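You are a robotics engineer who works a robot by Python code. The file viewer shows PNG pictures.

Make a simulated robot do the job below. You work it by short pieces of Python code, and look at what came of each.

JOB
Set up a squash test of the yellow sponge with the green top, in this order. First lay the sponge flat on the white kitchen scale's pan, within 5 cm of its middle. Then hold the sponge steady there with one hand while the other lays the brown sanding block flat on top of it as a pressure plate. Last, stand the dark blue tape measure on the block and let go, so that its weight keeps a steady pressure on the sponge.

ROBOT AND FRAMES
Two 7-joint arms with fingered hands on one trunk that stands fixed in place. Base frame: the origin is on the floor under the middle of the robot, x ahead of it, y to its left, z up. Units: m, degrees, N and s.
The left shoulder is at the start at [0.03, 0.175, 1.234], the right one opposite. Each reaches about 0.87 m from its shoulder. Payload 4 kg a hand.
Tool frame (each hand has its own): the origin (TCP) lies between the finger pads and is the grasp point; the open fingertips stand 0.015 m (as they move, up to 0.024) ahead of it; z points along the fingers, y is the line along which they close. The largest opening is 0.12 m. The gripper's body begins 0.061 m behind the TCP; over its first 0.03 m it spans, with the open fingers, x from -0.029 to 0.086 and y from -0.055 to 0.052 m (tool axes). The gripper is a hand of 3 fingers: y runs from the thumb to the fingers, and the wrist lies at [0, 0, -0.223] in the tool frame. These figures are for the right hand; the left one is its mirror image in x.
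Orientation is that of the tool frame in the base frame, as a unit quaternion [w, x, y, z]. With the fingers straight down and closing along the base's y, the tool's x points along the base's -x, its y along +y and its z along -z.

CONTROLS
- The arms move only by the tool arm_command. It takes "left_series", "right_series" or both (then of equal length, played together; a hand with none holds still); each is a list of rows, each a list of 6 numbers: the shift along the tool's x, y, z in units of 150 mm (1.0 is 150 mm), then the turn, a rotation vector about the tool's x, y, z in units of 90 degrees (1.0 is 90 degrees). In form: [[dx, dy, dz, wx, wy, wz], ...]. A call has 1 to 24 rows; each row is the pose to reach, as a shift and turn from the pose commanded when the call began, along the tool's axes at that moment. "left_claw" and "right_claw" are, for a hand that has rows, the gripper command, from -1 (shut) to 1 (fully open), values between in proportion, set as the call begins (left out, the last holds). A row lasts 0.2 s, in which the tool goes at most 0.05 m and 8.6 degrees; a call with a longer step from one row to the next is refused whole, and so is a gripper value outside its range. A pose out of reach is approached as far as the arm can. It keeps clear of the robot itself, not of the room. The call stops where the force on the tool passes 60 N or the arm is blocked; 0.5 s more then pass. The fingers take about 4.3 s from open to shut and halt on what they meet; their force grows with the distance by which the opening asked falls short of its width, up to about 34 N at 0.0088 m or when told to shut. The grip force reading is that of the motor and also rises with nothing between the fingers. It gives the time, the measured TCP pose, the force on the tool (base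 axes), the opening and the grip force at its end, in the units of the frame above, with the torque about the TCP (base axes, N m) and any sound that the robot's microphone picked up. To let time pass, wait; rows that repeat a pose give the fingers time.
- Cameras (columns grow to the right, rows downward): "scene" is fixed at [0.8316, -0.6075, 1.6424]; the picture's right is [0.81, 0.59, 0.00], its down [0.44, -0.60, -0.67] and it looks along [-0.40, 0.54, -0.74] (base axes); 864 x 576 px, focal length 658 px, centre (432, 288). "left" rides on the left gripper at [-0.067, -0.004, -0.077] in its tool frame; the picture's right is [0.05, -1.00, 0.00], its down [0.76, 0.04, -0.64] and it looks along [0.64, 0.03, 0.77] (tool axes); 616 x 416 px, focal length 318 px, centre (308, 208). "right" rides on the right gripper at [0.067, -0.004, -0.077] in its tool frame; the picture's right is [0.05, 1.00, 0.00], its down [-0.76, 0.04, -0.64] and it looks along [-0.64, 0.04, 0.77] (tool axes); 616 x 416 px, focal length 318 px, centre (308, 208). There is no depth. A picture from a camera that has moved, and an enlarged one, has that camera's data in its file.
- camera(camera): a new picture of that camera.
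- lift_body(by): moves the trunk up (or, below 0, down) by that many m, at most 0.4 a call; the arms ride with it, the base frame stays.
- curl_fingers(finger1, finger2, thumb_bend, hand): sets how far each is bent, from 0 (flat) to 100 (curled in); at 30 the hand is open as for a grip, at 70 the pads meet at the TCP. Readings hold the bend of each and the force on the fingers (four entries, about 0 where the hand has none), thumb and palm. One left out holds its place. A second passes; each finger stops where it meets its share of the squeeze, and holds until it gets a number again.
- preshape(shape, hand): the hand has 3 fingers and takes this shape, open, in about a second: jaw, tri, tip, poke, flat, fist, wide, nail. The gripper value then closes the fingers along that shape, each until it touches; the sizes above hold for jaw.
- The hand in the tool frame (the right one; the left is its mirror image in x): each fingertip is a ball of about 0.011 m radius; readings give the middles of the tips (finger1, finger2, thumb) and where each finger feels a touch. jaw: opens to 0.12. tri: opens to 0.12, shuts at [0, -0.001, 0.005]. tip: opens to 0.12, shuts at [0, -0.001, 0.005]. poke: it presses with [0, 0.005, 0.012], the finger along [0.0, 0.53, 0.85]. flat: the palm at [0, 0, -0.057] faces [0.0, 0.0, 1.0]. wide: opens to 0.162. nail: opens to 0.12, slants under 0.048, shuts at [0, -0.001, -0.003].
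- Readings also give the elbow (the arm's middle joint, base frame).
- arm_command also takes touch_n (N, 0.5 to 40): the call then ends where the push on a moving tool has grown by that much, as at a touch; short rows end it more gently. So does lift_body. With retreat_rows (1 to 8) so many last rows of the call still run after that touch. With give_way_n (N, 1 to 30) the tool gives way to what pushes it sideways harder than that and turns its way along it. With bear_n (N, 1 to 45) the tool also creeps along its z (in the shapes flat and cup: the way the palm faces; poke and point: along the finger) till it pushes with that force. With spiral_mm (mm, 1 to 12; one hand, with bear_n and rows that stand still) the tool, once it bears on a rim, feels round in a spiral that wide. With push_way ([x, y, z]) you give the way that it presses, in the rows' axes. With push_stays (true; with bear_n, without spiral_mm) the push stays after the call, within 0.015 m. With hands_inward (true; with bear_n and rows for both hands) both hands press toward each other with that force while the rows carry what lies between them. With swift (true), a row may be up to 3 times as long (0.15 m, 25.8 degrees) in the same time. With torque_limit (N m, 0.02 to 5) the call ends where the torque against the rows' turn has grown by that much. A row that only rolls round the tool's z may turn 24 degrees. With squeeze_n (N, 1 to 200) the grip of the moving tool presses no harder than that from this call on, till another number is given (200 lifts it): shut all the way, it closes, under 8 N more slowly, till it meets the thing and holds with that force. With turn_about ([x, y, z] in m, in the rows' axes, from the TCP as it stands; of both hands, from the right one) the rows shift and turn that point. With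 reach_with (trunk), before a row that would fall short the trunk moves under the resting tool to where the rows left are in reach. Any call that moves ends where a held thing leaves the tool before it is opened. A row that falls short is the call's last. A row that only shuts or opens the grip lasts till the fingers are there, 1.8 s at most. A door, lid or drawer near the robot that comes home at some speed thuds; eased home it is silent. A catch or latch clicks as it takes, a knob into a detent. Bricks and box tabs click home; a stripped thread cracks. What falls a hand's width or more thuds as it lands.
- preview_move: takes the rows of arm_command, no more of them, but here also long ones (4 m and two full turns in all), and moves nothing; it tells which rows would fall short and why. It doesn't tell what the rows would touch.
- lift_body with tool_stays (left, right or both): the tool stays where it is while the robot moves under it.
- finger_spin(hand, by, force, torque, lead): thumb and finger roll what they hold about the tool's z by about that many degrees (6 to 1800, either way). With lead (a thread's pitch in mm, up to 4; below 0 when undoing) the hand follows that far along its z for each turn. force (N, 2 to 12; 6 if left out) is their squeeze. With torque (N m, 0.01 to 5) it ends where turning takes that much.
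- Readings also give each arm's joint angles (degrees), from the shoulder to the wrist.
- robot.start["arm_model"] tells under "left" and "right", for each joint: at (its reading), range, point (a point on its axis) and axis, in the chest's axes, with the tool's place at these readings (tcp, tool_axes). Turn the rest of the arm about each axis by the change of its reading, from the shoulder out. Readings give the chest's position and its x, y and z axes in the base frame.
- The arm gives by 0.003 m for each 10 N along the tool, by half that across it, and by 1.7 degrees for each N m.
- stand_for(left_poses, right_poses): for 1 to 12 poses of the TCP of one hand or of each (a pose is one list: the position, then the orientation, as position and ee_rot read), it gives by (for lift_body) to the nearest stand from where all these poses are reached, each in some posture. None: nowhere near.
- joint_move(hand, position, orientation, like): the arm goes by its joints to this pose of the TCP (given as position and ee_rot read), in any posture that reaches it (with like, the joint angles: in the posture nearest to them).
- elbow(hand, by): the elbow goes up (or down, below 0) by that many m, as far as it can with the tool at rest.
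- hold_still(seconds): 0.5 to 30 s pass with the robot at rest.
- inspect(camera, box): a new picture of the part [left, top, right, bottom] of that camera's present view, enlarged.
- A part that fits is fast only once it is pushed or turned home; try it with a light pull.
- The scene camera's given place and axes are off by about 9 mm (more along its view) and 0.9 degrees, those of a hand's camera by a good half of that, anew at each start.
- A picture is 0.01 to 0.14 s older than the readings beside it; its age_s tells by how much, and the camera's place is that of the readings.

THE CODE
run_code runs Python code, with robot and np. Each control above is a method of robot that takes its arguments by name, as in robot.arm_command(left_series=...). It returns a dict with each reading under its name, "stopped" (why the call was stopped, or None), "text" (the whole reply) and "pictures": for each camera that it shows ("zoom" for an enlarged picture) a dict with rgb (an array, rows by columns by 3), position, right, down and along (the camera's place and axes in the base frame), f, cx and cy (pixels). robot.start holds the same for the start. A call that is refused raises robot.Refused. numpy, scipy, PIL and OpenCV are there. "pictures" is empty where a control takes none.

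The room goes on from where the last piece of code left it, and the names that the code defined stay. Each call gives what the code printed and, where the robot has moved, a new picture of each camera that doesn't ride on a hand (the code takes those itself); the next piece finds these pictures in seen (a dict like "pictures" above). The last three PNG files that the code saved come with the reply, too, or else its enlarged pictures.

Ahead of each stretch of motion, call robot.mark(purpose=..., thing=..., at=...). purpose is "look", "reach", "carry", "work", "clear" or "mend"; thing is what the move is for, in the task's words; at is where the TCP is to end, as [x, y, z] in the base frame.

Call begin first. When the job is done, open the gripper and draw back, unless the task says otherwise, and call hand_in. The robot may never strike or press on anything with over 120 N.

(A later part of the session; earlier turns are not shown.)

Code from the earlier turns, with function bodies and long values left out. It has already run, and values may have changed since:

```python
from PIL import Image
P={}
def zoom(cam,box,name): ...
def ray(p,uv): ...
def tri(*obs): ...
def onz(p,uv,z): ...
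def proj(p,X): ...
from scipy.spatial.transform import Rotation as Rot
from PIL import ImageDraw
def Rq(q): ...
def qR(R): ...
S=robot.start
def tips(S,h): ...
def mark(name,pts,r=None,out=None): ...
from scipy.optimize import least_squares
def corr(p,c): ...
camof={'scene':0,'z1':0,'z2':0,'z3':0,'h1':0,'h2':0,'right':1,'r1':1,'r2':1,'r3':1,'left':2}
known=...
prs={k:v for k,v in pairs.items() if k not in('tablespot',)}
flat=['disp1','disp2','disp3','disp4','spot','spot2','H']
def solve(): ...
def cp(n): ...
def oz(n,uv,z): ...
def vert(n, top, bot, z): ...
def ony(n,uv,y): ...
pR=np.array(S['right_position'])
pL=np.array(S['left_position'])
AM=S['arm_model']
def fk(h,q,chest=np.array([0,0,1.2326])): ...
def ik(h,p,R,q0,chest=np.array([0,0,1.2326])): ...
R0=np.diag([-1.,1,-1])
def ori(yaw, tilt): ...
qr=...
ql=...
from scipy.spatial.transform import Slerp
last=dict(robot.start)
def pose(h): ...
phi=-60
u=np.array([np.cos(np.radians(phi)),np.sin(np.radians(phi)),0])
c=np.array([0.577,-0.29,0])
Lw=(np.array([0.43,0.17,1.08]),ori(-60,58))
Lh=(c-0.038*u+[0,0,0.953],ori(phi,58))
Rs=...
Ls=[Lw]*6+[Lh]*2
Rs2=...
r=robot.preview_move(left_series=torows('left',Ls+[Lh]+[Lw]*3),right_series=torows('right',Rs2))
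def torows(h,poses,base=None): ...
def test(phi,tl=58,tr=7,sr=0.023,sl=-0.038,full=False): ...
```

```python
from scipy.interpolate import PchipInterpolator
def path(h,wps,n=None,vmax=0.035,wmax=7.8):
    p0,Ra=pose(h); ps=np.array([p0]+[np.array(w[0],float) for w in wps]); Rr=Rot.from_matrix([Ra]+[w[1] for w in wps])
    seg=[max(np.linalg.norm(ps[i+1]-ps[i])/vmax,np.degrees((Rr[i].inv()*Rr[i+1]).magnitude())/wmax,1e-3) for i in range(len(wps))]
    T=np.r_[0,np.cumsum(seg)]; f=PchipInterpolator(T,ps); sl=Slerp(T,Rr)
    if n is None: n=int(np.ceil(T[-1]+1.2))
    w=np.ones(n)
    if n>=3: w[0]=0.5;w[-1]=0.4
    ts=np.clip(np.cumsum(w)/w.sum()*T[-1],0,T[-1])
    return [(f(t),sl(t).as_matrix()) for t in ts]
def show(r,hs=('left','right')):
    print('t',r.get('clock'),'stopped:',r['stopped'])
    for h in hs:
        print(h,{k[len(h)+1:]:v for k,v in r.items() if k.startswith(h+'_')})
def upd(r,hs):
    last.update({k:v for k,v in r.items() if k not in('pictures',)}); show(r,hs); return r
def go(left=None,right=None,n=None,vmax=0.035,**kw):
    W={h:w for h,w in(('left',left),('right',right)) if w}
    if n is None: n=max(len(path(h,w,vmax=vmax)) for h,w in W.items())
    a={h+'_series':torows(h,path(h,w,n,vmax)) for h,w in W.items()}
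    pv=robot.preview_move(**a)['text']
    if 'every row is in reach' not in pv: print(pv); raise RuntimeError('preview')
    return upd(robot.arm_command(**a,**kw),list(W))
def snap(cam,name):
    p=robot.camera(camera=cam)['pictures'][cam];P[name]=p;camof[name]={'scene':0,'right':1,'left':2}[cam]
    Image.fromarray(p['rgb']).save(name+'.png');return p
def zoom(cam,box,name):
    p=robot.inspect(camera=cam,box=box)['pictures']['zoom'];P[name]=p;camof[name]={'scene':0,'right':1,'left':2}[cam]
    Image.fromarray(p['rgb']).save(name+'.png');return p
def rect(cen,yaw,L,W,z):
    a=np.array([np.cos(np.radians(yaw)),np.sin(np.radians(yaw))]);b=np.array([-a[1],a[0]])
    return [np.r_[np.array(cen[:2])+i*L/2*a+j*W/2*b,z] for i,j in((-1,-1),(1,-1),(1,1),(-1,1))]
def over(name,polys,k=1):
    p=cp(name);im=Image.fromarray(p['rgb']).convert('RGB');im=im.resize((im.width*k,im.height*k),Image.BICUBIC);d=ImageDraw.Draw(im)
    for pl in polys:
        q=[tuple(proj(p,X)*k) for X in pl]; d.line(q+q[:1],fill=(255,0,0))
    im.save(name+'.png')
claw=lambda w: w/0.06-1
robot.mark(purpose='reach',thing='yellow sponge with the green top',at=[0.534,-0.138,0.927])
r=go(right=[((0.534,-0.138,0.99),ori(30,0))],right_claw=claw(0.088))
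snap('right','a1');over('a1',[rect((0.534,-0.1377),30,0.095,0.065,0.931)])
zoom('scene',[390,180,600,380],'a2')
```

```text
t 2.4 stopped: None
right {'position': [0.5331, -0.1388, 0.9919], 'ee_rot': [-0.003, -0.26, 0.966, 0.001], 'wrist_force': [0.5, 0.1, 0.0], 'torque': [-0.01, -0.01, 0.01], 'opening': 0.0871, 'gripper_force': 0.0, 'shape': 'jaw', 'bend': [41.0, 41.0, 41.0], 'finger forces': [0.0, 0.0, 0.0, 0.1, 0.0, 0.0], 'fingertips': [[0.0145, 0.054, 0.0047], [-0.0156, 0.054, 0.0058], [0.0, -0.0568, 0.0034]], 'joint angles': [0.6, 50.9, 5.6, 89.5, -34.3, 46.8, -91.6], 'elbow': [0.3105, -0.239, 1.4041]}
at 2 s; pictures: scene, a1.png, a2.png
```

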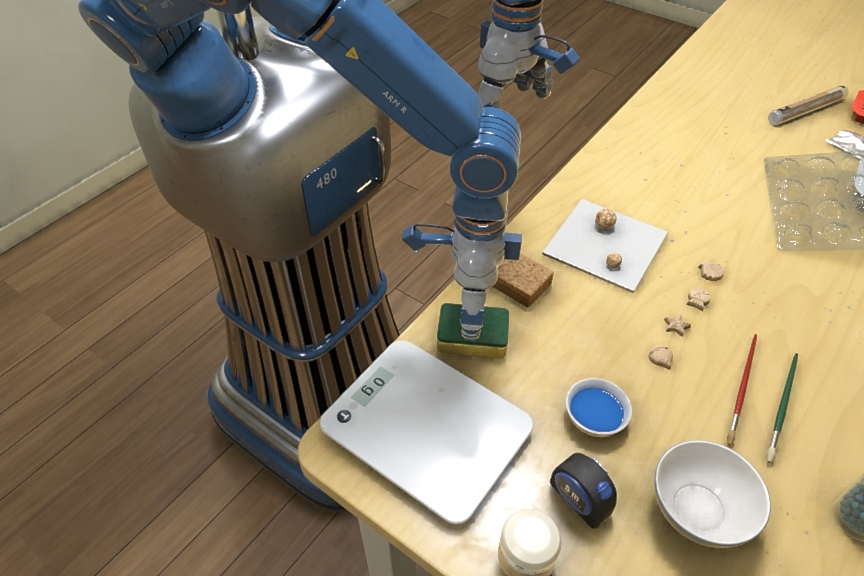

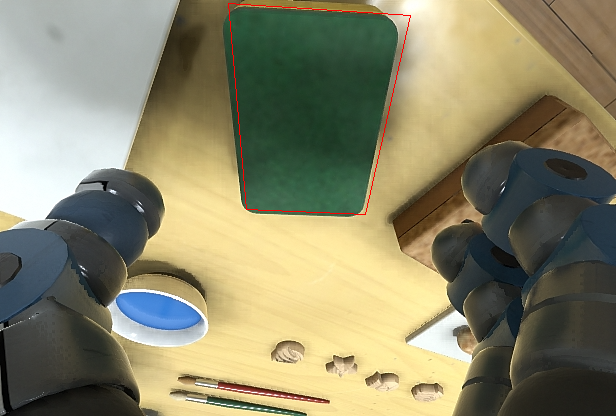

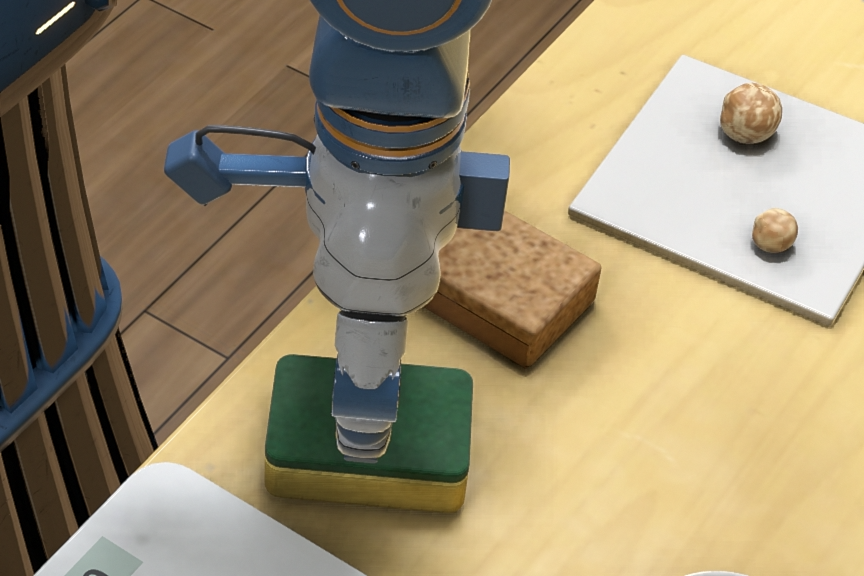

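```python
prs['spot']=(('z3',(475,184)),('r3',(394,239)),('a1',(53,33)))
prs['spA']=(('z1',(149,457)),('r1',(155,190)),('a1',(220.3,4.5)))
prs['spB']=(('z1',(170,317)),('r1',(364,119)),('a1',(401.8,15.3)))
prs['spC']=(('z1',(422,483)),('r1',(214,368)),('a1',(242.3,212.6)))
prs['spD']=(('z1',(431,339)),('a1',(362.8,216.4)))
sig={'btn':6,'spA':2.5,'spB':2.5,'spC':2.5,'spD':2.5}
flats=[flat,['spA','spB','spC','spD']]
def solve():
    keys=list(prs)
    X0=np.concatenate([np.zeros(18)]+[tri(*prs[k])[0] for k in keys])
    def res(x):
        C=x[:18].reshape(3,6);r=[]
        r+=list(C[0]/np.array([.006,.006,.01,.01,.01,.01]))
        for i in(1,2): r+=list(C[i]/np.array([.0035,.0035,.005,.006,.006,.006]))
        cc={}
        def g(n):
            if n not in cc: cc[n]=corr(n,C[camof[n]])
            return cc[n]
        for n,X,uv,s in known: r+=list((proj(g(n),X)-uv)/s)
        Xs=dict(zip(keys,x[18:].reshape(-1,3)))
        for k in keys:
            for n,uv in prs[k]: r+=list((proj(g(n),Xs[k])-uv)/sig.get(k,1.5))
        for fl in flats:
            zs=np.array([Xs[k][2] for k in fl]); r+=list((zs-zs.mean())/0.0003)
        return np.array(r)
    s=least_squares(res,X0,x_scale=0.01)
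    cov=np.linalg.inv(s.jac.T@s.jac)
    print('cost',s.cost,'sd',np.sqrt(np.diag(cov))[18:21])
    return s.x[:18].reshape(3,6),dict(zip(keys,s.x[18:].reshape(-1,3))),s
t=tips(last,'right')
known+=[('a1',t[0],(499,178),5),('a1',t[1],(463,250),5),('a1',t[2],(121,208),8)]
C,Xs,s=solve();print(C.round(4))
for k in Xs: print(k,Xs[k].round(4))
print(s.fun[:40].round(1))
q=np.array([Xs[k] for k in('spA','spB','spD','spC')]);print(q.mean(0),[np.linalg.norm(q[i]-q[i-1]) for i in range(4)],np.degrees(np.arctan2(*(q[2]+q[3]-q[0]-q[1])[1::-1])))
```

```text
cost 10.597532036769193 sd [0.00131199 0.00122749 0.00160682]
[[-0.0079  0.007   0.0027 -0.009  -0.0123 -0.0026]
 [-0.0003 -0.0036  0.0067  0.0013 -0.0093  0.0012]
 [ 0.     -0.      0.      0.      0.      0.    ]]
T [ 0.4837 -0.347   0.9215]
disp1 [ 0.472  -0.2618  0.9204]
disp2 [ 0.496  -0.2618  0.9204]
disp3 [ 0.4958 -0.3218  0.9205]
disp4 [ 0.4724 -0.322   0.9204]
spot [ 0.5581 -0.2445  0.9204]
spot2 [ 0.4878 -0.2526  0.9205]
spA [ 0.5094 -0.1901  0.9324]
spB [ 0.4779 -0.1345  0.9324]
spC [ 0.5922 -0.143   0.9324]
btn [ 0.7881 -0.265   0.967 ]
H [ 0.661  -0.2739  0.9206]
spD [ 0.5597 -0.0867  0.9324]
[-1.3  1.2  0.3 -0.9 -1.2 -0.3 -0.1 -1.   1.3  0.2 -1.6  0.2  0.  -0.
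  0.   0.   0.   0.  -0.2  0.  -0.4  1.3 -0.5 -0.6 -0.5 -0.   0.1  0.6
  0.6  0.   0.1 -0.3 -0.4  0.4  0.2  0.2 -0.4 -0.3  0.  -0.3]
[ 0.53482002 -0.13856532  0.9323987 ] [np.float64(0.09520669214283074), np.float64(0.0639683071418199), np.float64(0.09475397432334205), np.float64(0.06497510525540044)] 29.985976088788647
at 2 s; pictures: none, as the robot has not moved
```

```python
r=go(right=[((0.5345,-0.1382,0.924),ori(30,0))],vmax=0.025)
Z=[0.]*6
r=upd(robot.arm_command(right_series=[Z],right_claw=claw(0.05),squeeze_n=5),['right'])
snap('right','b1');zoom('scene',[390,230,570,380],'b2');
```

```text
t 3.6 stopped: None
right {'position': [0.5348, -0.1356, 0.9227], 'ee_rot': [0.002, -0.259, 0.966, -0.001], 'wrist_force': [-0.5, -0.5, 0.3], 'torque': [0.03, -0.02, 0.01], 'opening': 0.0871, 'gripper_force': 0.1, 'shape': 'jaw', 'bend': [41.0, 41.0, 41.0], 'finger forces': [0.0, 0.1, 0.1, 0.0, 0.0, 0.0], 'fingertips': [[0.0145, 0.054, 0.0047], [-0.0156, 0.054, 0.0058], [0.0, -0.0568, 0.0034]], 'joint angles': [1.3, 59.3, 3.0, 87.1, -37.2, 39.6, -89.5], 'elbow': [0.3342, -0.229, 1.3602]}
t 4.9 stopped: None
right {'position': [0.5349, -0.1355, 0.9229], 'ee_rot': [0.002, -0.259, 0.966, -0.001], 'wrist_force': [-0.3, -0.4, 0.1], 'mean force': [-0.11, -0.06, -0.13], 'torque': [-0.02, -0.02, -0.05], 'opening': 0.0564, 'gripper_force': 4.8, 'shape': 'jaw', 'bend': [51.0, 51.0, 51.0], 'finger forces': [0.0, 0.0, 0.0, 0.0, 0.0, 0.0], 'fingertips': [[0.0141, 0.0391, 0.0043], [-0.0142, 0.0382, 0.0043], [0.0, -0.0398, 0.0027]], 'joint angles': [1.3, 59.3, 3.0, 87.1, -37.2, 39.6, -89.5], 'elbow': [0.3345, -0.2271, 1.3623]}
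at 5 s; pictures: scene, b1.png, b2.png
```

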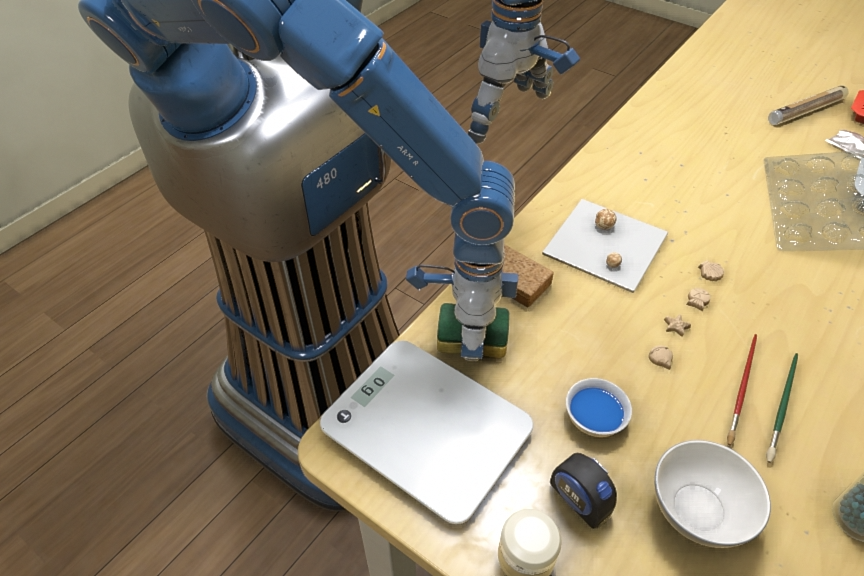

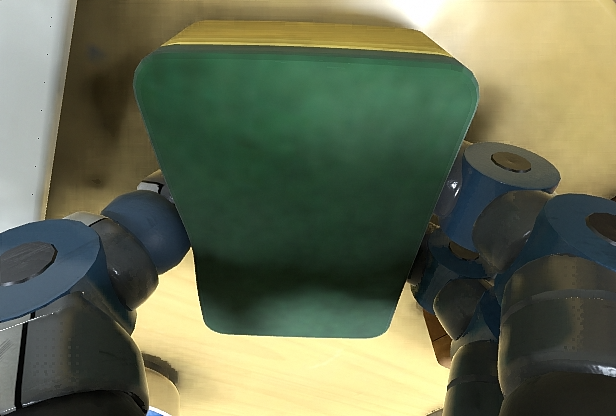

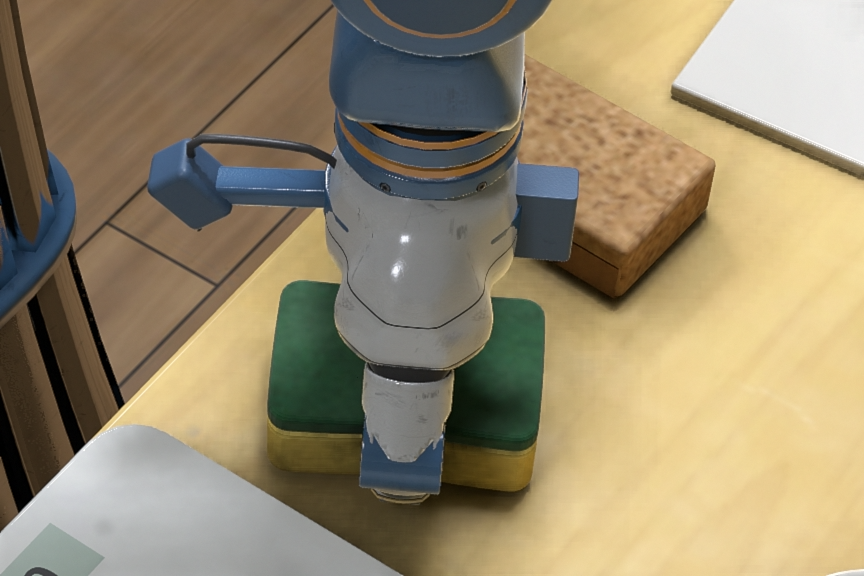

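```python
print(r['text'])
cmd={'right':(np.array([0.5351,-0.1363,0.9225]),Rq([0.002,-0.259,0.966,-0.001])),'left':(np.array([0.4424,0.0602,1.1299]),ori(0,0))}
def meas(h): return np.array(last[h+'_position']),Rq(last[h+'_ee_rot'])
def pose(h): return cmd[h]
def go(left=None,right=None,n=None,vmax=0.035,**kw):
    W={h:w for h,w in(('left',left),('right',right)) if w}
    if n is None: n=max(len(path(h,w,vmax=vmax)) for h,w in W.items())
    a={h+'_series':torows(h,path(h,w,n,vmax)) for h,w in W.items()}
    pv=robot.preview_move(**a)['text']
    if 'every row is in reach' not in pv: print(pv); raise RuntimeError('preview')
    r=upd(robot.arm_command(**a,**kw),list(W))
    for h,w in W.items(): cmd[h]=meas(h) if r['stopped'] else (np.array(w[-1][0],float),w[-1][1])
    return r
robot.mark(purpose='carry',thing='yellow sponge with the green top',at=[0.577,-0.29,0.942])
r=go(right=[((0.536,-0.142,0.96),ori(27,0)),((0.557,-0.22,0.98),ori(-18,0)),((0.576,-0.286,0.966),ori(-57,0)),((0.577,-0.29,0.951),ori(-60,0))])
snap('right','c1');zoom('scene',[300,300,570,540],'c2');
```

```text
clock: 4.9
left_position: [0.4428, 0.0604, 1.1297]
left_ee_rot: [-0.001, 0.001, 1.0, 0.0]
left_wrist_force: [0.2, -0.7, 0.5]
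left_mean force: [-0.07, 0.23, 0.13]
left_torque: [0.01, 0.03, -0.02]
left_opening: 0.1198
left_gripper_force: 0.0
left_shape: jaw
left_bend: [30.0, 30.0, 30.0]
left_finger forces: [0.0, 0.0, 0.0, 0.0, 0.0, 0.0]
left_fingertips: [[-0.0146, 0.0716, 0.0051], [0.0147, 0.0711, 0.0052], [0.0001, -0.0719, 0.0019]]
left_joint angles: [-26.0, 30.7, -8.0, 105.4, -18.9, 52.3, 121.6]
left_elbow: [0.2108, 0.188, 1.5145]
right_position: [0.5349, -0.1355, 0.9229]
right_ee_rot: [0.002, -0.259, 0.966, -0.001]
right_wrist_force: [-0.3, -0.4, 0.1]
right_mean force: [-0.11, -0.06, -0.13]
right_torque: [-0.02, -0.02, -0.05]
right_opening: 0.0564
right_gripper_force: 4.8
right_shape: jaw
right_bend: [51.0, 51.0, 51.0]
right_finger forces: [0.0, 0.0, 0.0, 0.0, 0.0, 0.0]
right_fingertips: [[0.0141, 0.0391, 0.0043], [-0.0142, 0.0382, 0.0043], [0.0, -0.0398, 0.0027]]
right_joint angles: [1.3, 59.3, 3.0, 87.1, -37.2, 39.6, -89.5]
right_elbow: [0.3345, -0.2271, 1.3623]
right joints allow a turn about the tool's z of: [330.0, -100.0]
trunk travel left (down, up): [-0.295, 0.245]
chest position: [0.0, -0.0003, 1.2326]
chest axes: [[1.0, 0.0, -0.0005], [0.0, 1.0, 0.0], [0.0005, 0.0, 1.0]]
t 8.3 stopped: None
right {'position': [0.5765, -0.2908, 0.9503], 'ee_rot': [0.001, 0.501, 0.865, -0.001], 'wrist_force': [0.3, 1.2, 1.0], 'torque': [0.03, 0.0, 0.02], 'opening': 0.0507, 'gripper_force': 2.4, 'shape': 'jaw', 'bend': [52.0, 52.0, 53.0], 'finger forces': [0.0, 0.0, 0.0, 0.1, 0.1, 0.1], 'fingertips': [[0.0152, 0.0375, 0.0047], [-0.0152, 0.0372, 0.0051], [0.0003, -0.0382, 0.0041]], 'joint angles': [6.4, 58.3, -12.3, 71.4, -12.7, 47.1, -34.0], 'elbow': [0.3309, -0.2631, 1.3557]}
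at 8 s; pictures: scene, c1.png, c2.png
```

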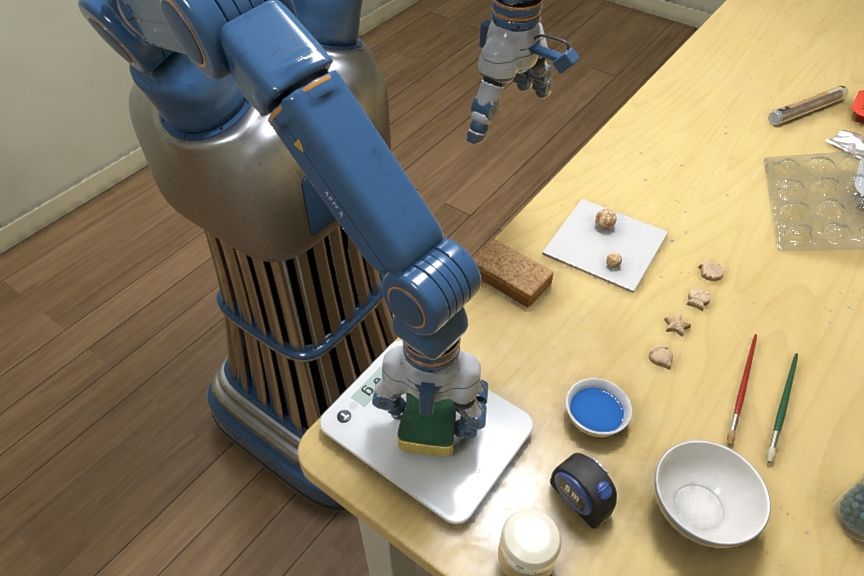

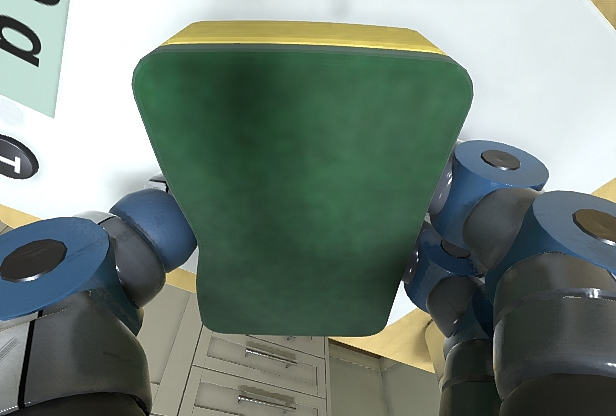

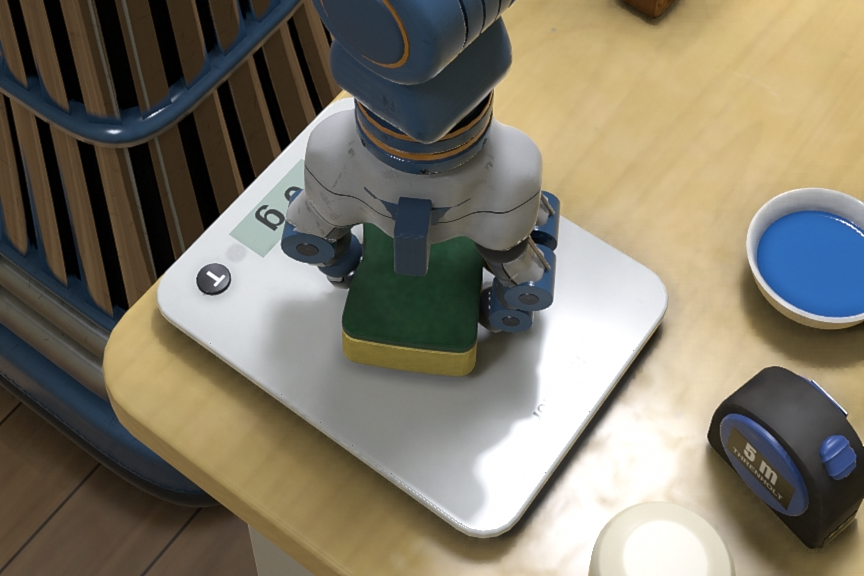

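```python
r=go(right=[((0.577,-0.29,0.9405),ori(-60,0))],n=4,touch_n=2)
zoom('scene',[300,330,500,480],'c2');
```

```text
t 9.6 stopped: None
right {'position': [0.5775, -0.2897, 0.9384], 'ee_rot': [0.002, 0.501, 0.865, -0.001], 'wrist_force': [0.1, -0.2, 0.3], 'torque': [-0.04, 0.0, 0.02], 'opening': 0.0505, 'gripper_force': 3.2, 'shape': 'jaw', 'bend': [53.0, 53.0, 53.0], 'finger forces': [0.0, 0.0, 0.1, 0.0, 0.1, 0.1], 'fingertips': [[0.0148, 0.0361, 0.0048], [-0.0142, 0.0359, 0.0051], [0.0004, -0.0373, 0.0036]], 'joint angles': [6.8, 59.5, -12.2, 71.1, -12.7, 46.1, -34.0], 'elbow': [0.329, -0.2642, 1.3494]}
at 10 s; pictures: scene, c2.png
```

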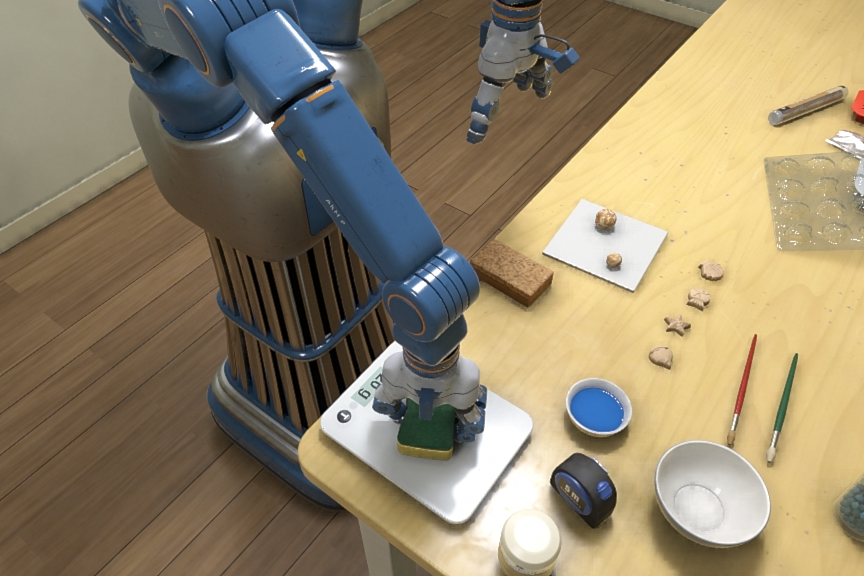

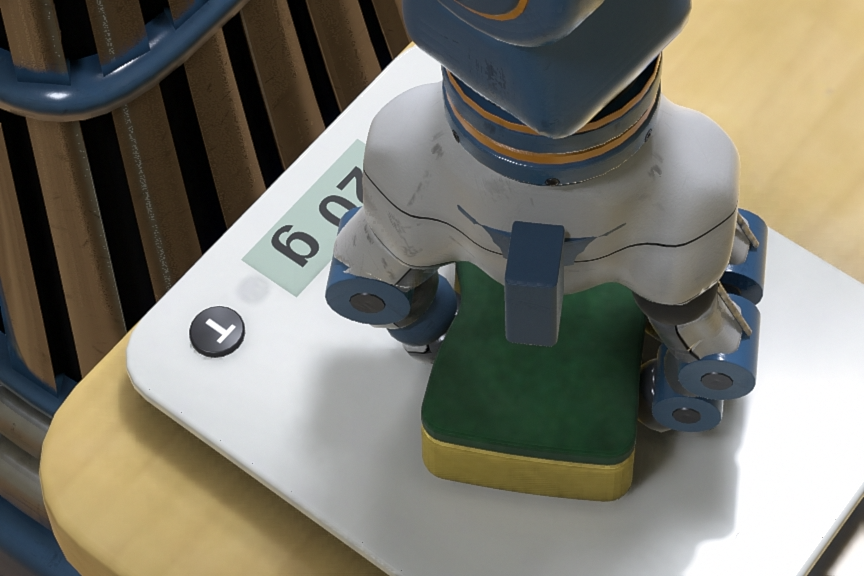

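```python
robot.mark(purpose='clear',thing='yellow sponge with the green top',at=[0.577,-0.29,0.99])
r=upd(robot.arm_command(right_series=[Z],right_claw=claw(0.088)),['right'])
assert r['right_opening']>0.08
robot.mark(purpose='reach',thing='brown sanding block',at=[0.537,-0.0155,0.921])
r=go(right=[((0.577,-0.289,0.988),ori(-61,0)),((0.565,-0.17,1.02),ori(-120,3)),((0.545,-0.016,0.985),ori(-184,7))],
     left=[((0.43,0.15,1.11),ori(-30,25)),((0.43,0.17,1.08),ori(-60,58))],left_claw=claw(0.10))
snap('right','d1');over('d1',[rect((0.5168,-0.0145),-4,0.109,0.064,0.927)])
zoom('scene',[300,330,540,530],'d2');snap('left','d3');
```

```text
t 10.6 stopped: None
right {'position': [0.5774, -0.2898, 0.9386], 'ee_rot': [0.002, 0.501, 0.865, -0.001], 'wrist_force': [0.7, 0.3, -0.2], 'mean force': [-0.29, -0.19, 0.01], 'torque': [0.01, -0.01, 0.05], 'opening': 0.0879, 'gripper_force': 0.2, 'shape': 'jaw', 'bend': [41.0, 41.0, 41.0], 'finger forces': [0.0, 0.0, 0.0, 0.0, 0.0, 0.0], 'fingertips': [[0.0151, 0.0557, 0.0043], [-0.0151, 0.0536, 0.005], [0.0, -0.0562, 0.0026]], 'joint angles': [6.8, 59.4, -12.2, 71.1, -12.7, 46.1, -34.0], 'elbow': [0.329, -0.2642, 1.3494]}
t 14.9 stopped: None
left {'position': [0.4312, 0.1705, 1.0802], 'ee_rot': [0.42, 0.438, 0.758, -0.241], 'wrist_force': [0.4, -0.1, -0.4], 'torque': [0.0, 0.02, 0.02], 'opening': 0.0998, 'gripper_force': 0.0, 'shape': 'jaw', 'bend': [37.0, 37.0, 37.0], 'finger forces': [0.0, 0.0, 0.0, 0.0, 0.0, 0.1], 'fingertips': [[-0.0147, 0.0607, 0.0051], [0.0148, 0.06, 0.0051], [0.0002, -0.0622, 0.0032]], 'joint angles': [80.6, 49.6, 66.6, 128.0, -13.6, 17.1, 9.0], 'elbow': [0.1041, 0.4826, 1.3388]}
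right {'position': [0.546, -0.0175, 0.982], 'ee_rot': [-0.002, 0.997, -0.037, -0.061], 'wrist_force': [-0.4, 0.1, 0.7], 'torque': [0.04, -0.05, 0.03], 'opening': 0.0888, 'gripper_force': 0.0, 'shape': 'jaw', 'bend': [41.0, 41.0, 40.0], 'finger forces': [0.0, 0.0, 0.1, 0.0, 0.0, 0.0], 'fingertips': [[0.0151, 0.0557, 0.0043], [-0.0149, 0.0549, 0.0046], [0.0, -0.0562, 0.0026]], 'joint angles': [-34.3, 71.4, -38.4, 70.0, 22.7, 59.5, 97.0], 'elbow': [0.3118, -0.049, 1.3666]}
at 15 s; pictures: scene, d1.png, d2.png, d3.png
```

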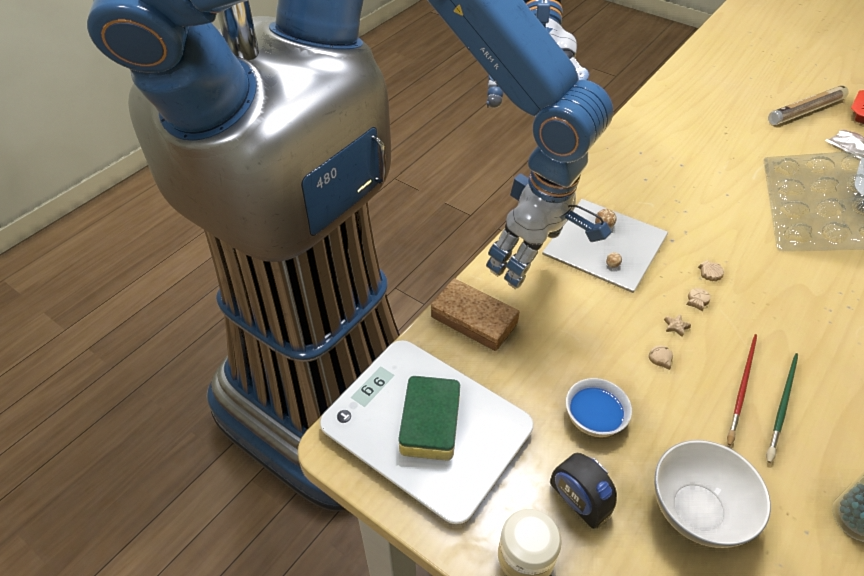

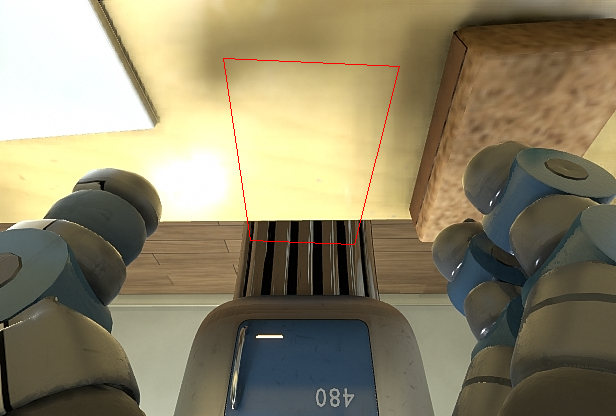

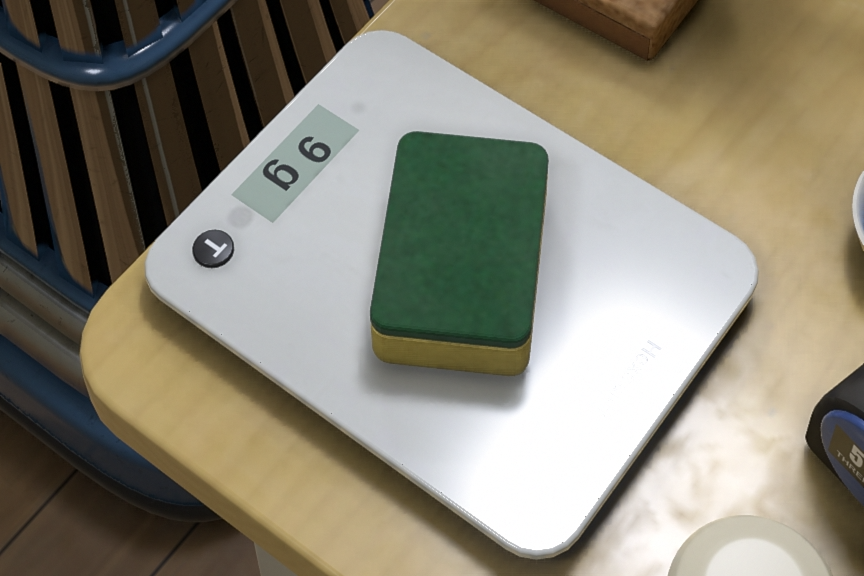

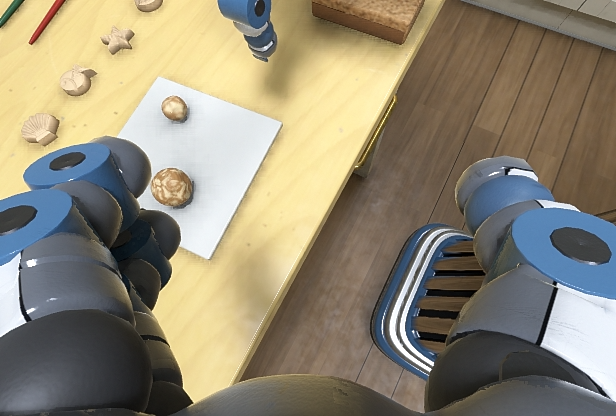

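```python
print([l for l in r['text'].split('\n') if not l.startswith(('left_','right_'))])
zoom('scene',[410,260,545,360],'e1');snap('right','e2');zoom('left',[290,0,450,100],'e3');
```

```text
['clock: 14.9', "left joints allow a turn about the tool's z of: [230.0, -230.0]", "right joints allow a turn about the tool's z of: [90.0, -310.0]", 'trunk travel left (down, up): [-0.295, 0.245]', 'chest position: [-0.0002, -0.0003, 1.2331]', 'chest axes: [[1.0, -0.0001, -0.0003], [0.0001, 1.0, 0.0], [0.0003, 0.0, 1.0]]']
at 15 s; pictures: e1.png, e2.png, e3.png
```

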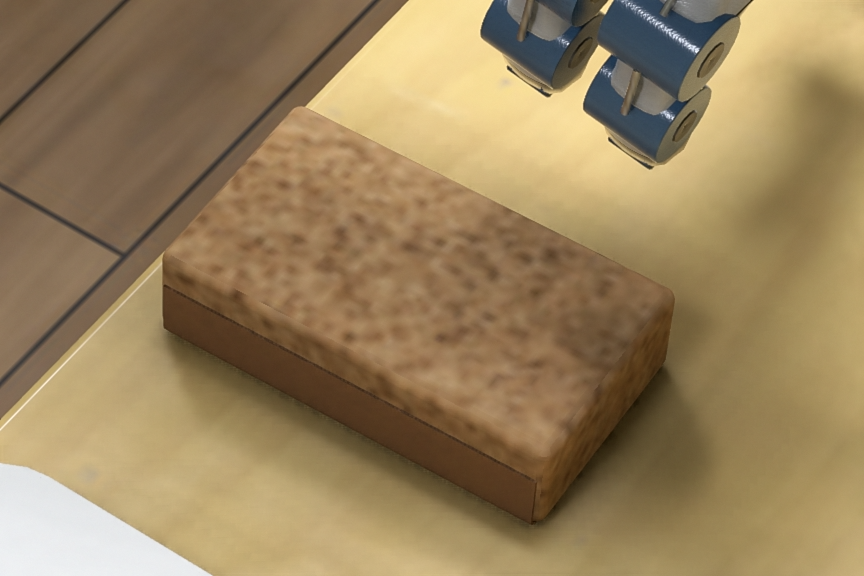

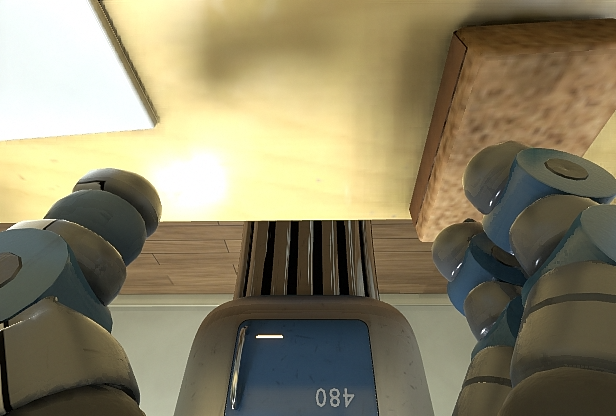

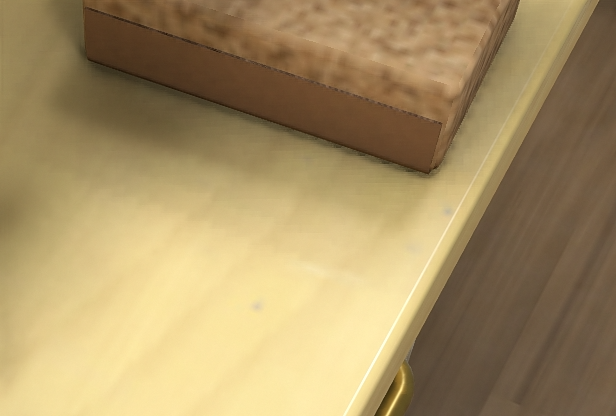

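```python
prs['t1']=(('z1',(556,123)),('d3',(282.5,122)),('e2',(155,127)))
prs['t2']=(('a2',(684,55)),('d3',(208,259)))
prs['t3']=(('a2',(833,321)),('d3',(158,76)))
prs['s1']=(('e1',(505,84)),('e3',(257,307)))
prs['ball1']=(('a2',(751,113)),('d3',(172,187)))
prs['ball2']=(('a2',(775,231)),('d3',(175,109)))
sig['s1']=3
flats.append(['t1','t2','t3'])
t=tips(last,'left')
known+=[('d3',t[0],(116,171),6),('d3',t[1],(152,238),6),('d3',t[2],(497,196),9)]
C,Xs,s=solve();print(C.round(4))
for k in ['spot','t1','t2','t3','s1','spA']: print(k,Xs[k].round(4))
print(s.fun[:46].round(1))
def desc(q):
    q=np.array(q);print(q.mean(0).round(4),[round(np.linalg.norm(q[i]-q[i-1]),4) for i in range(4)],np.degrees(np.arctan2(*(q[1]+q[2]-q[0]-q[3])[1::-1])).round(1))
desc([oz('e1',u_,0.926) for u_ in [(298,101),(678,291),(540,468),(159,257)]])
print(vert('e1',(540,464),(537,524),0.901),vert('e1',(162,257),(163,327),0.901),vert('e1',(675,294),(666,364),0.901))
print([oz('e2',u_,0.901) for u_ in[(454,30),(409,209)]],[oz('e3',u_,0.901) for u_ in[(85,57),(433,174)]])
desc([oz('d2',u_,0.951) for u_ in [(401,129),(368,326),(531,342),(550,142)]])
print(vert('d2',(528,335),(524,375),0.92))
```

```text
cost 13.413798589595167 sd [0.00102864 0.0009035  0.00153748]
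[[-0.0099  0.0054  0.0034 -0.0109 -0.0087 -0.0058]
 [ 0.0003 -0.0032  0.0083  0.0018 -0.0072 -0.0005]
 [-0.0005  0.0011 -0.004  -0.0019 -0.0031 -0.0002]]
spot [ 0.5589 -0.243   0.9195]
t1 [0.531  0.0601 0.9064]
t2 [0.5214 0.2076 0.9064]
t3 [0.6804 0.0703 0.9063]
s1 [ 0.4895 -0.0231  0.9003]
spA [ 0.5102 -0.1888  0.9314]
[-1.6  0.9  0.3 -1.1 -0.9 -0.6  0.1 -0.9  1.7  0.3 -1.2 -0.1 -0.2  0.3
 -0.8 -0.3 -0.5 -0.  -0.7 -0.2 -0.9  1.1 -0.7 -0.7 -0.7  0.  -0.1  0.6
  0.7 -0.1  0.1 -0.3 -1.   0.2  0.2 -0.  -0.5 -0.4 -0.7 -0.5  0.1 -0.1
  0.2 -0.4  0.3 -0.1]
[ 0.5186 -0.1095  0.926 ] [np.float64(0.0623), np.float64(0.1101), np.float64(0.0647), np.float64(0.1097)] 1.6
(array([ 0.5744, -0.138 ,  0.901 ]), array([ 0.5736, -0.1384,  0.9246])) (array([ 0.4668, -0.1431,  0.901 ]), array([ 0.4667, -0.1432,  0.9281])) (array([ 0.5733, -0.0783,  0.901 ]), array([ 0.573 , -0.0785,  0.9281]))
[array([ 0.5715, -0.0769,  0.901 ]), array([ 0.4637, -0.0809,  0.901 ])] [array([ 0.5738, -0.0804,  0.901 ]), array([ 0.4651, -0.0844,  0.901 ])]
[ 0.5768 -0.2895  0.951 ] [np.float64(0.0645), np.float64(0.0945), np.float64(0.0653), np.float64(0.0947)] -59.6
(array([ 0.6263, -0.3138,  0.92  ]), array([ 0.627 , -0.3133,  0.9542]))
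at 15 s; pictures: none, as the robot has not moved
```

```python
robot.mark(purpose='reach',thing='brown sanding block',at=[0.539,-0.111,0.922])
r=go(right=[((0.541,-0.102,0.972),ori(-178.7,7)),((0.539,-0.111,0.948),ori(-178.2,7))],vmax=0.028)
snap('right','f1');over('f1',[rect((0.5187,-0.111),1.8,0.11,0.065,0.926)])
```

```text
t 16.8 stopped: None
right {'position': [0.539, -0.1128, 0.9477], 'ee_rot': [0.001, 0.998, 0.016, -0.061], 'wrist_force': [0.4, 0.3, 0.1], 'torque': [-0.02, -0.03, 0.01], 'opening': 0.0888, 'gripper_force': 0.0, 'shape': 'jaw', 'bend': [41.0, 41.0, 40.0], 'finger forces': [0.0, 0.0, 0.0, 0.1, 0.0, 0.0], 'fingertips': [[0.0151, 0.0557, 0.0043], [-0.0149, 0.0549, 0.0046], [0.0, -0.0562, 0.0026]], 'joint angles': [-25.7, 68.5, -37.4, 77.4, 19.8, 51.4, 82.2], 'elbow': [0.3265, -0.0984, 1.3626]}
at 17 s; pictures: scene, f1.png
```

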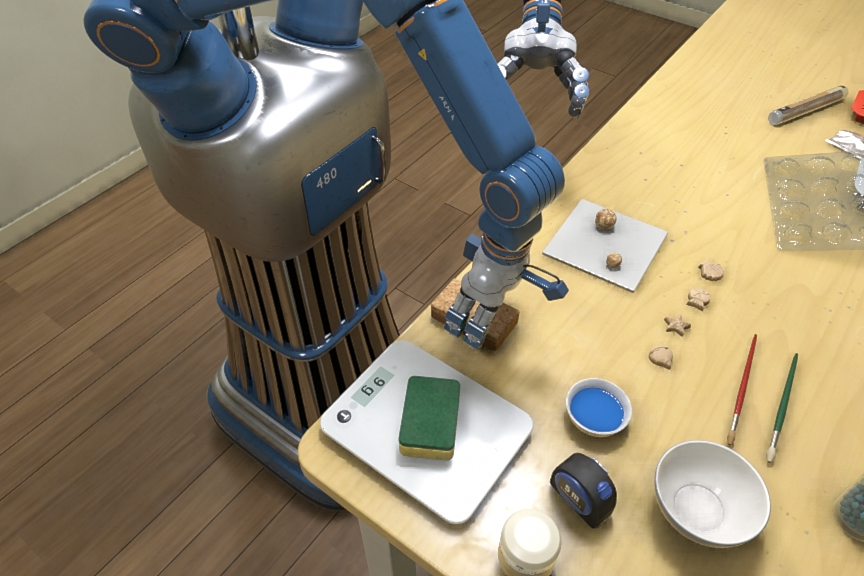

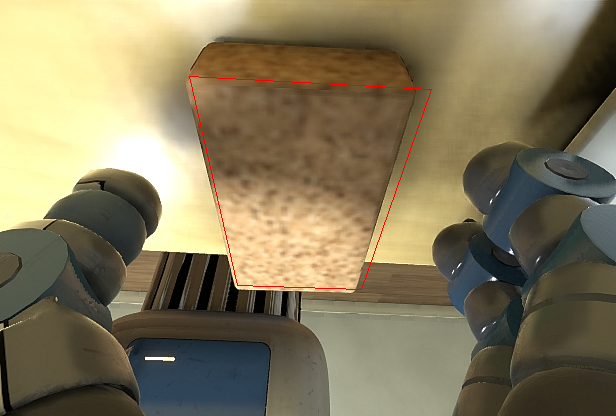

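```python
r=go(right=[((0.539,-0.108,0.9215),ori(-178.2,7))],n=3)
r=upd(robot.arm_command(right_series=[Z],right_claw=claw(0.04),squeeze_n=14),['right'])
snap('right','f2');zoom('scene',[400,230,580,370],'f3');
```

```text
t 17.8 stopped: None
right {'position': [0.5386, -0.1091, 0.9208], 'ee_rot': [0.001, 0.998, 0.016, -0.061], 'wrist_force': [-0.3, -0.4, 0.3], 'torque': [0.01, -0.01, 0.0], 'opening': 0.0888, 'gripper_force': 0.2, 'shape': 'jaw', 'bend': [41.0, 41.0, 40.0], 'finger forces': [0.1, 0.1, 0.0, 0.0, 0.1, 0.1], 'fingertips': [[0.0151, 0.0557, 0.0043], [-0.0149, 0.0549, 0.0046], [0.0, -0.0562, 0.0026]], 'joint angles': [-24.5, 71.5, -36.4, 76.5, 20.5, 49.1, 82.3], 'elbow': [0.3322, -0.097, 1.3457]}
t 19.1 stopped: None
right {'position': [0.5387, -0.1091, 0.9209], 'ee_rot': [0.001, 0.998, 0.016, -0.06], 'wrist_force': [-1.3, -0.6, 0.0], 'mean force': [0.18, -0.21, 0.43], 'torque': [0.0, 0.01, 0.02], 'opening': 0.0571, 'gripper_force': 14.0, 'shape': 'jaw', 'bend': [51.0, 51.0, 51.0], 'finger forces': [5.9, 6.3, 0.0, 0.0, 12.1, 0.1], 'fingertips': [[0.0158, 0.0394, 0.0053], [-0.0154, 0.04, 0.0045], [0.0001, -0.0401, 0.0025]], 'touch': [[0.0154, 0.0308, 0.0044], [-0.0143, 0.0313, 0.0043], [-0.0003, -0.0311, 0.0035]], 'joint angles': [-24.5, 71.5, -36.4, 76.5, 20.5, 49.1, 82.3], 'elbow': [0.3342, -0.0924, 1.3501]}
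at 19 s; pictures: scene, f2.png, f3.png
```

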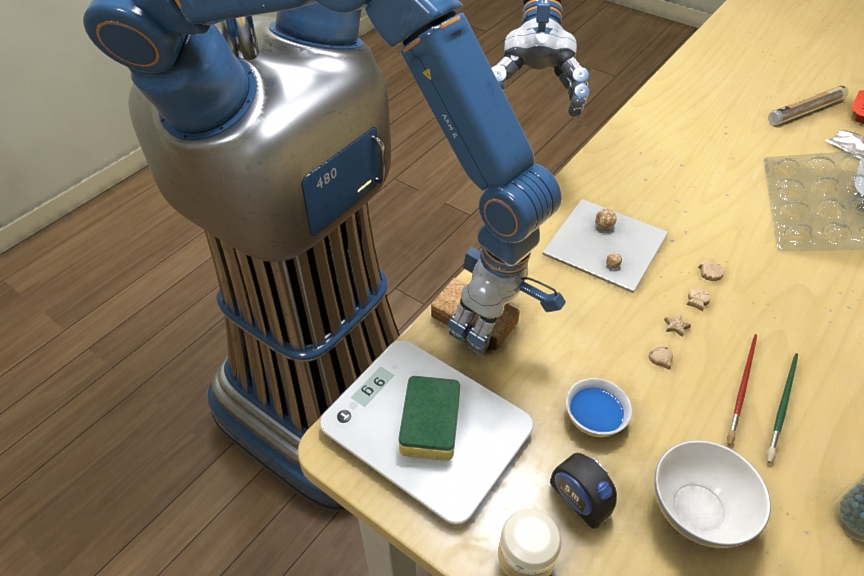

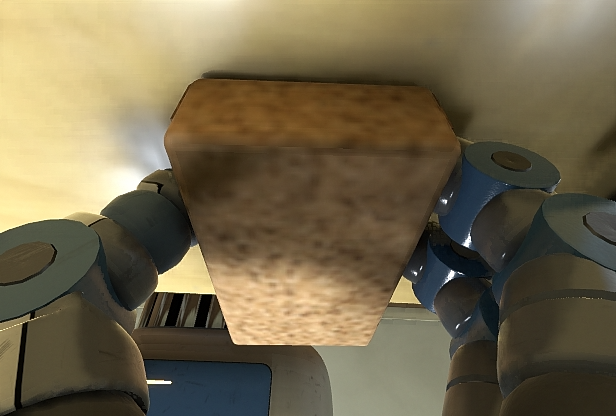

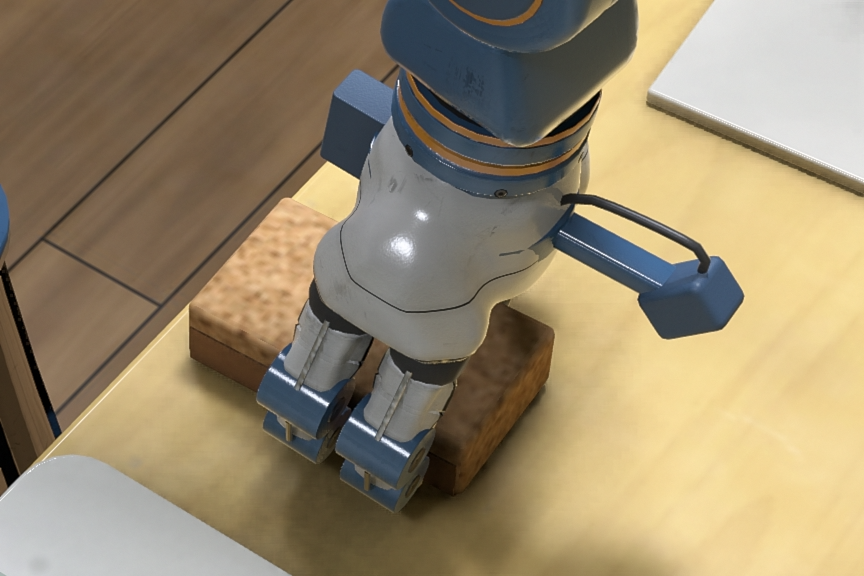

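```python
desc([oz('f2',u_,0.926) for u_ in [(234,346),(162,143),(464,149),(366,347)]])
gB=meas('right')
phi=-59.6;u=np.array([np.cos(np.radians(phi)),np.sin(np.radians(phi)),0]);v=np.array([-u[1],u[0],0]);c=np.array([0.5768,-0.2895,0]);ez=np.array([0,0,1.])
RL=ori(phi,56)@Rot.from_euler('z',10.6,degrees=True).as_matrix()
pinch=c-0.034*u+0.9355*ez
pLh=pinch-RL@np.array([0.0075,-0.0007,0.0037]);print(pLh)
RB=ori(phi-180,7)
pv=robot.preview_move(left_series=torows('left',[(pLh-0.05*u+0.035*ez,RL),(pLh,RL),(pLh,RL)]),right_series=torows('right',[(c+0.055*u+1.005*ez,RB)]*2+[(c+0.023*u+0.971*ez,RB)]));print(pv['text'])
assert 'every row' in pv['text']
robot.mark(purpose='carry',thing='brown sanding block',at=list(map(float,c+0.055*u+1.005*ez)))
r=go(right=[((0.541,-0.115,0.975),ori(-180,7)),((0.572,-0.22,1.015),ori(-210,7)),(c+0.055*u+1.005*ez,RB)],
     left=[(pLh-0.05*u+0.035*ez,RL)],left_claw=claw(0.092),vmax=0.03)
snap('left','g1');over('g1',[rect(c,phi,0.095,0.065,0.951)]);snap('right','g2');zoom('scene',[300,270,600,530],'g3');
```

```text
[ 0.5134 -0.1092  0.926 ] [np.float64(0.0628), np.float64(0.1162), np.float64(0.0637), np.float64(0.1144)] 2.1
[ 0.55956863 -0.2614965   0.94378744]
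every row is in reach
left fingertips at the last pose, as now bent (base frame): [[0.618, -0.249, 0.963], [0.615, -0.232, 0.939], [0.506, -0.289, 0.933]]
right fingertips at the last pose, as now bent (base frame): [[0.562, -0.342, 0.964], [0.546, -0.316, 0.967], [0.623, -0.289, 0.968]]
t 22.8 stopped: None
left {'position': [0.5358, -0.2188, 0.9773], 'ee_rot': [0.427, 0.508, 0.722, -0.197], 'wrist_force': [0.1, -0.3, 0.3], 'torque': [-0.01, 0.0, 0.0], 'opening': 0.0929, 'gripper_force': 0.1, 'shape': 'jaw', 'bend': [39.0, 40.0, 39.0], 'finger forces': [0.1, 0.0, 0.0, 0.0, 0.1, 0.0], 'fingertips': [[-0.0151, 0.0566, 0.0054], [0.0153, 0.0557, 0.0049], [0.0002, -0.0568, 0.0042]], 'joint angles': [-0.2, 76.0, 30.1, 93.2, 1.9, -15.9, 13.5], 'elbow': [0.3602, 0.1748, 1.2887]}
right {'position': [0.6048, -0.337, 1.0061], 'ee_rot': [-0.031, 0.866, -0.497, -0.053], 'wrist_force': [0.4, 0.1, 0.0], 'torque': [-0.03, 0.02, 0.03], 'opening': 0.0568, 'gripper_force': 13.7, 'shape': 'jaw', 'bend': [51.0, 51.0, 51.0], 'finger forces': [6.3, 6.6, 0.0, 0.0, 12.6, 0.0], 'fingertips': [[0.0158, 0.0394, 0.0053], [-0.0154, 0.04, 0.0045], [0.0001, -0.0401, 0.0025]], 'touch': [[0.0155, 0.0306, 0.0052], [-0.0147, 0.0307, 0.0056], [0.0002, -0.0299, 0.0031]], 'joint angles': [0.1, 69.0, -48.3, 46.9, 31.5, 73.4, 119.8], 'elbow': [0.3528, -0.2342, 1.3162]}
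at 23 s; pictures: scene, g1.png, g2.png, g3.png
```

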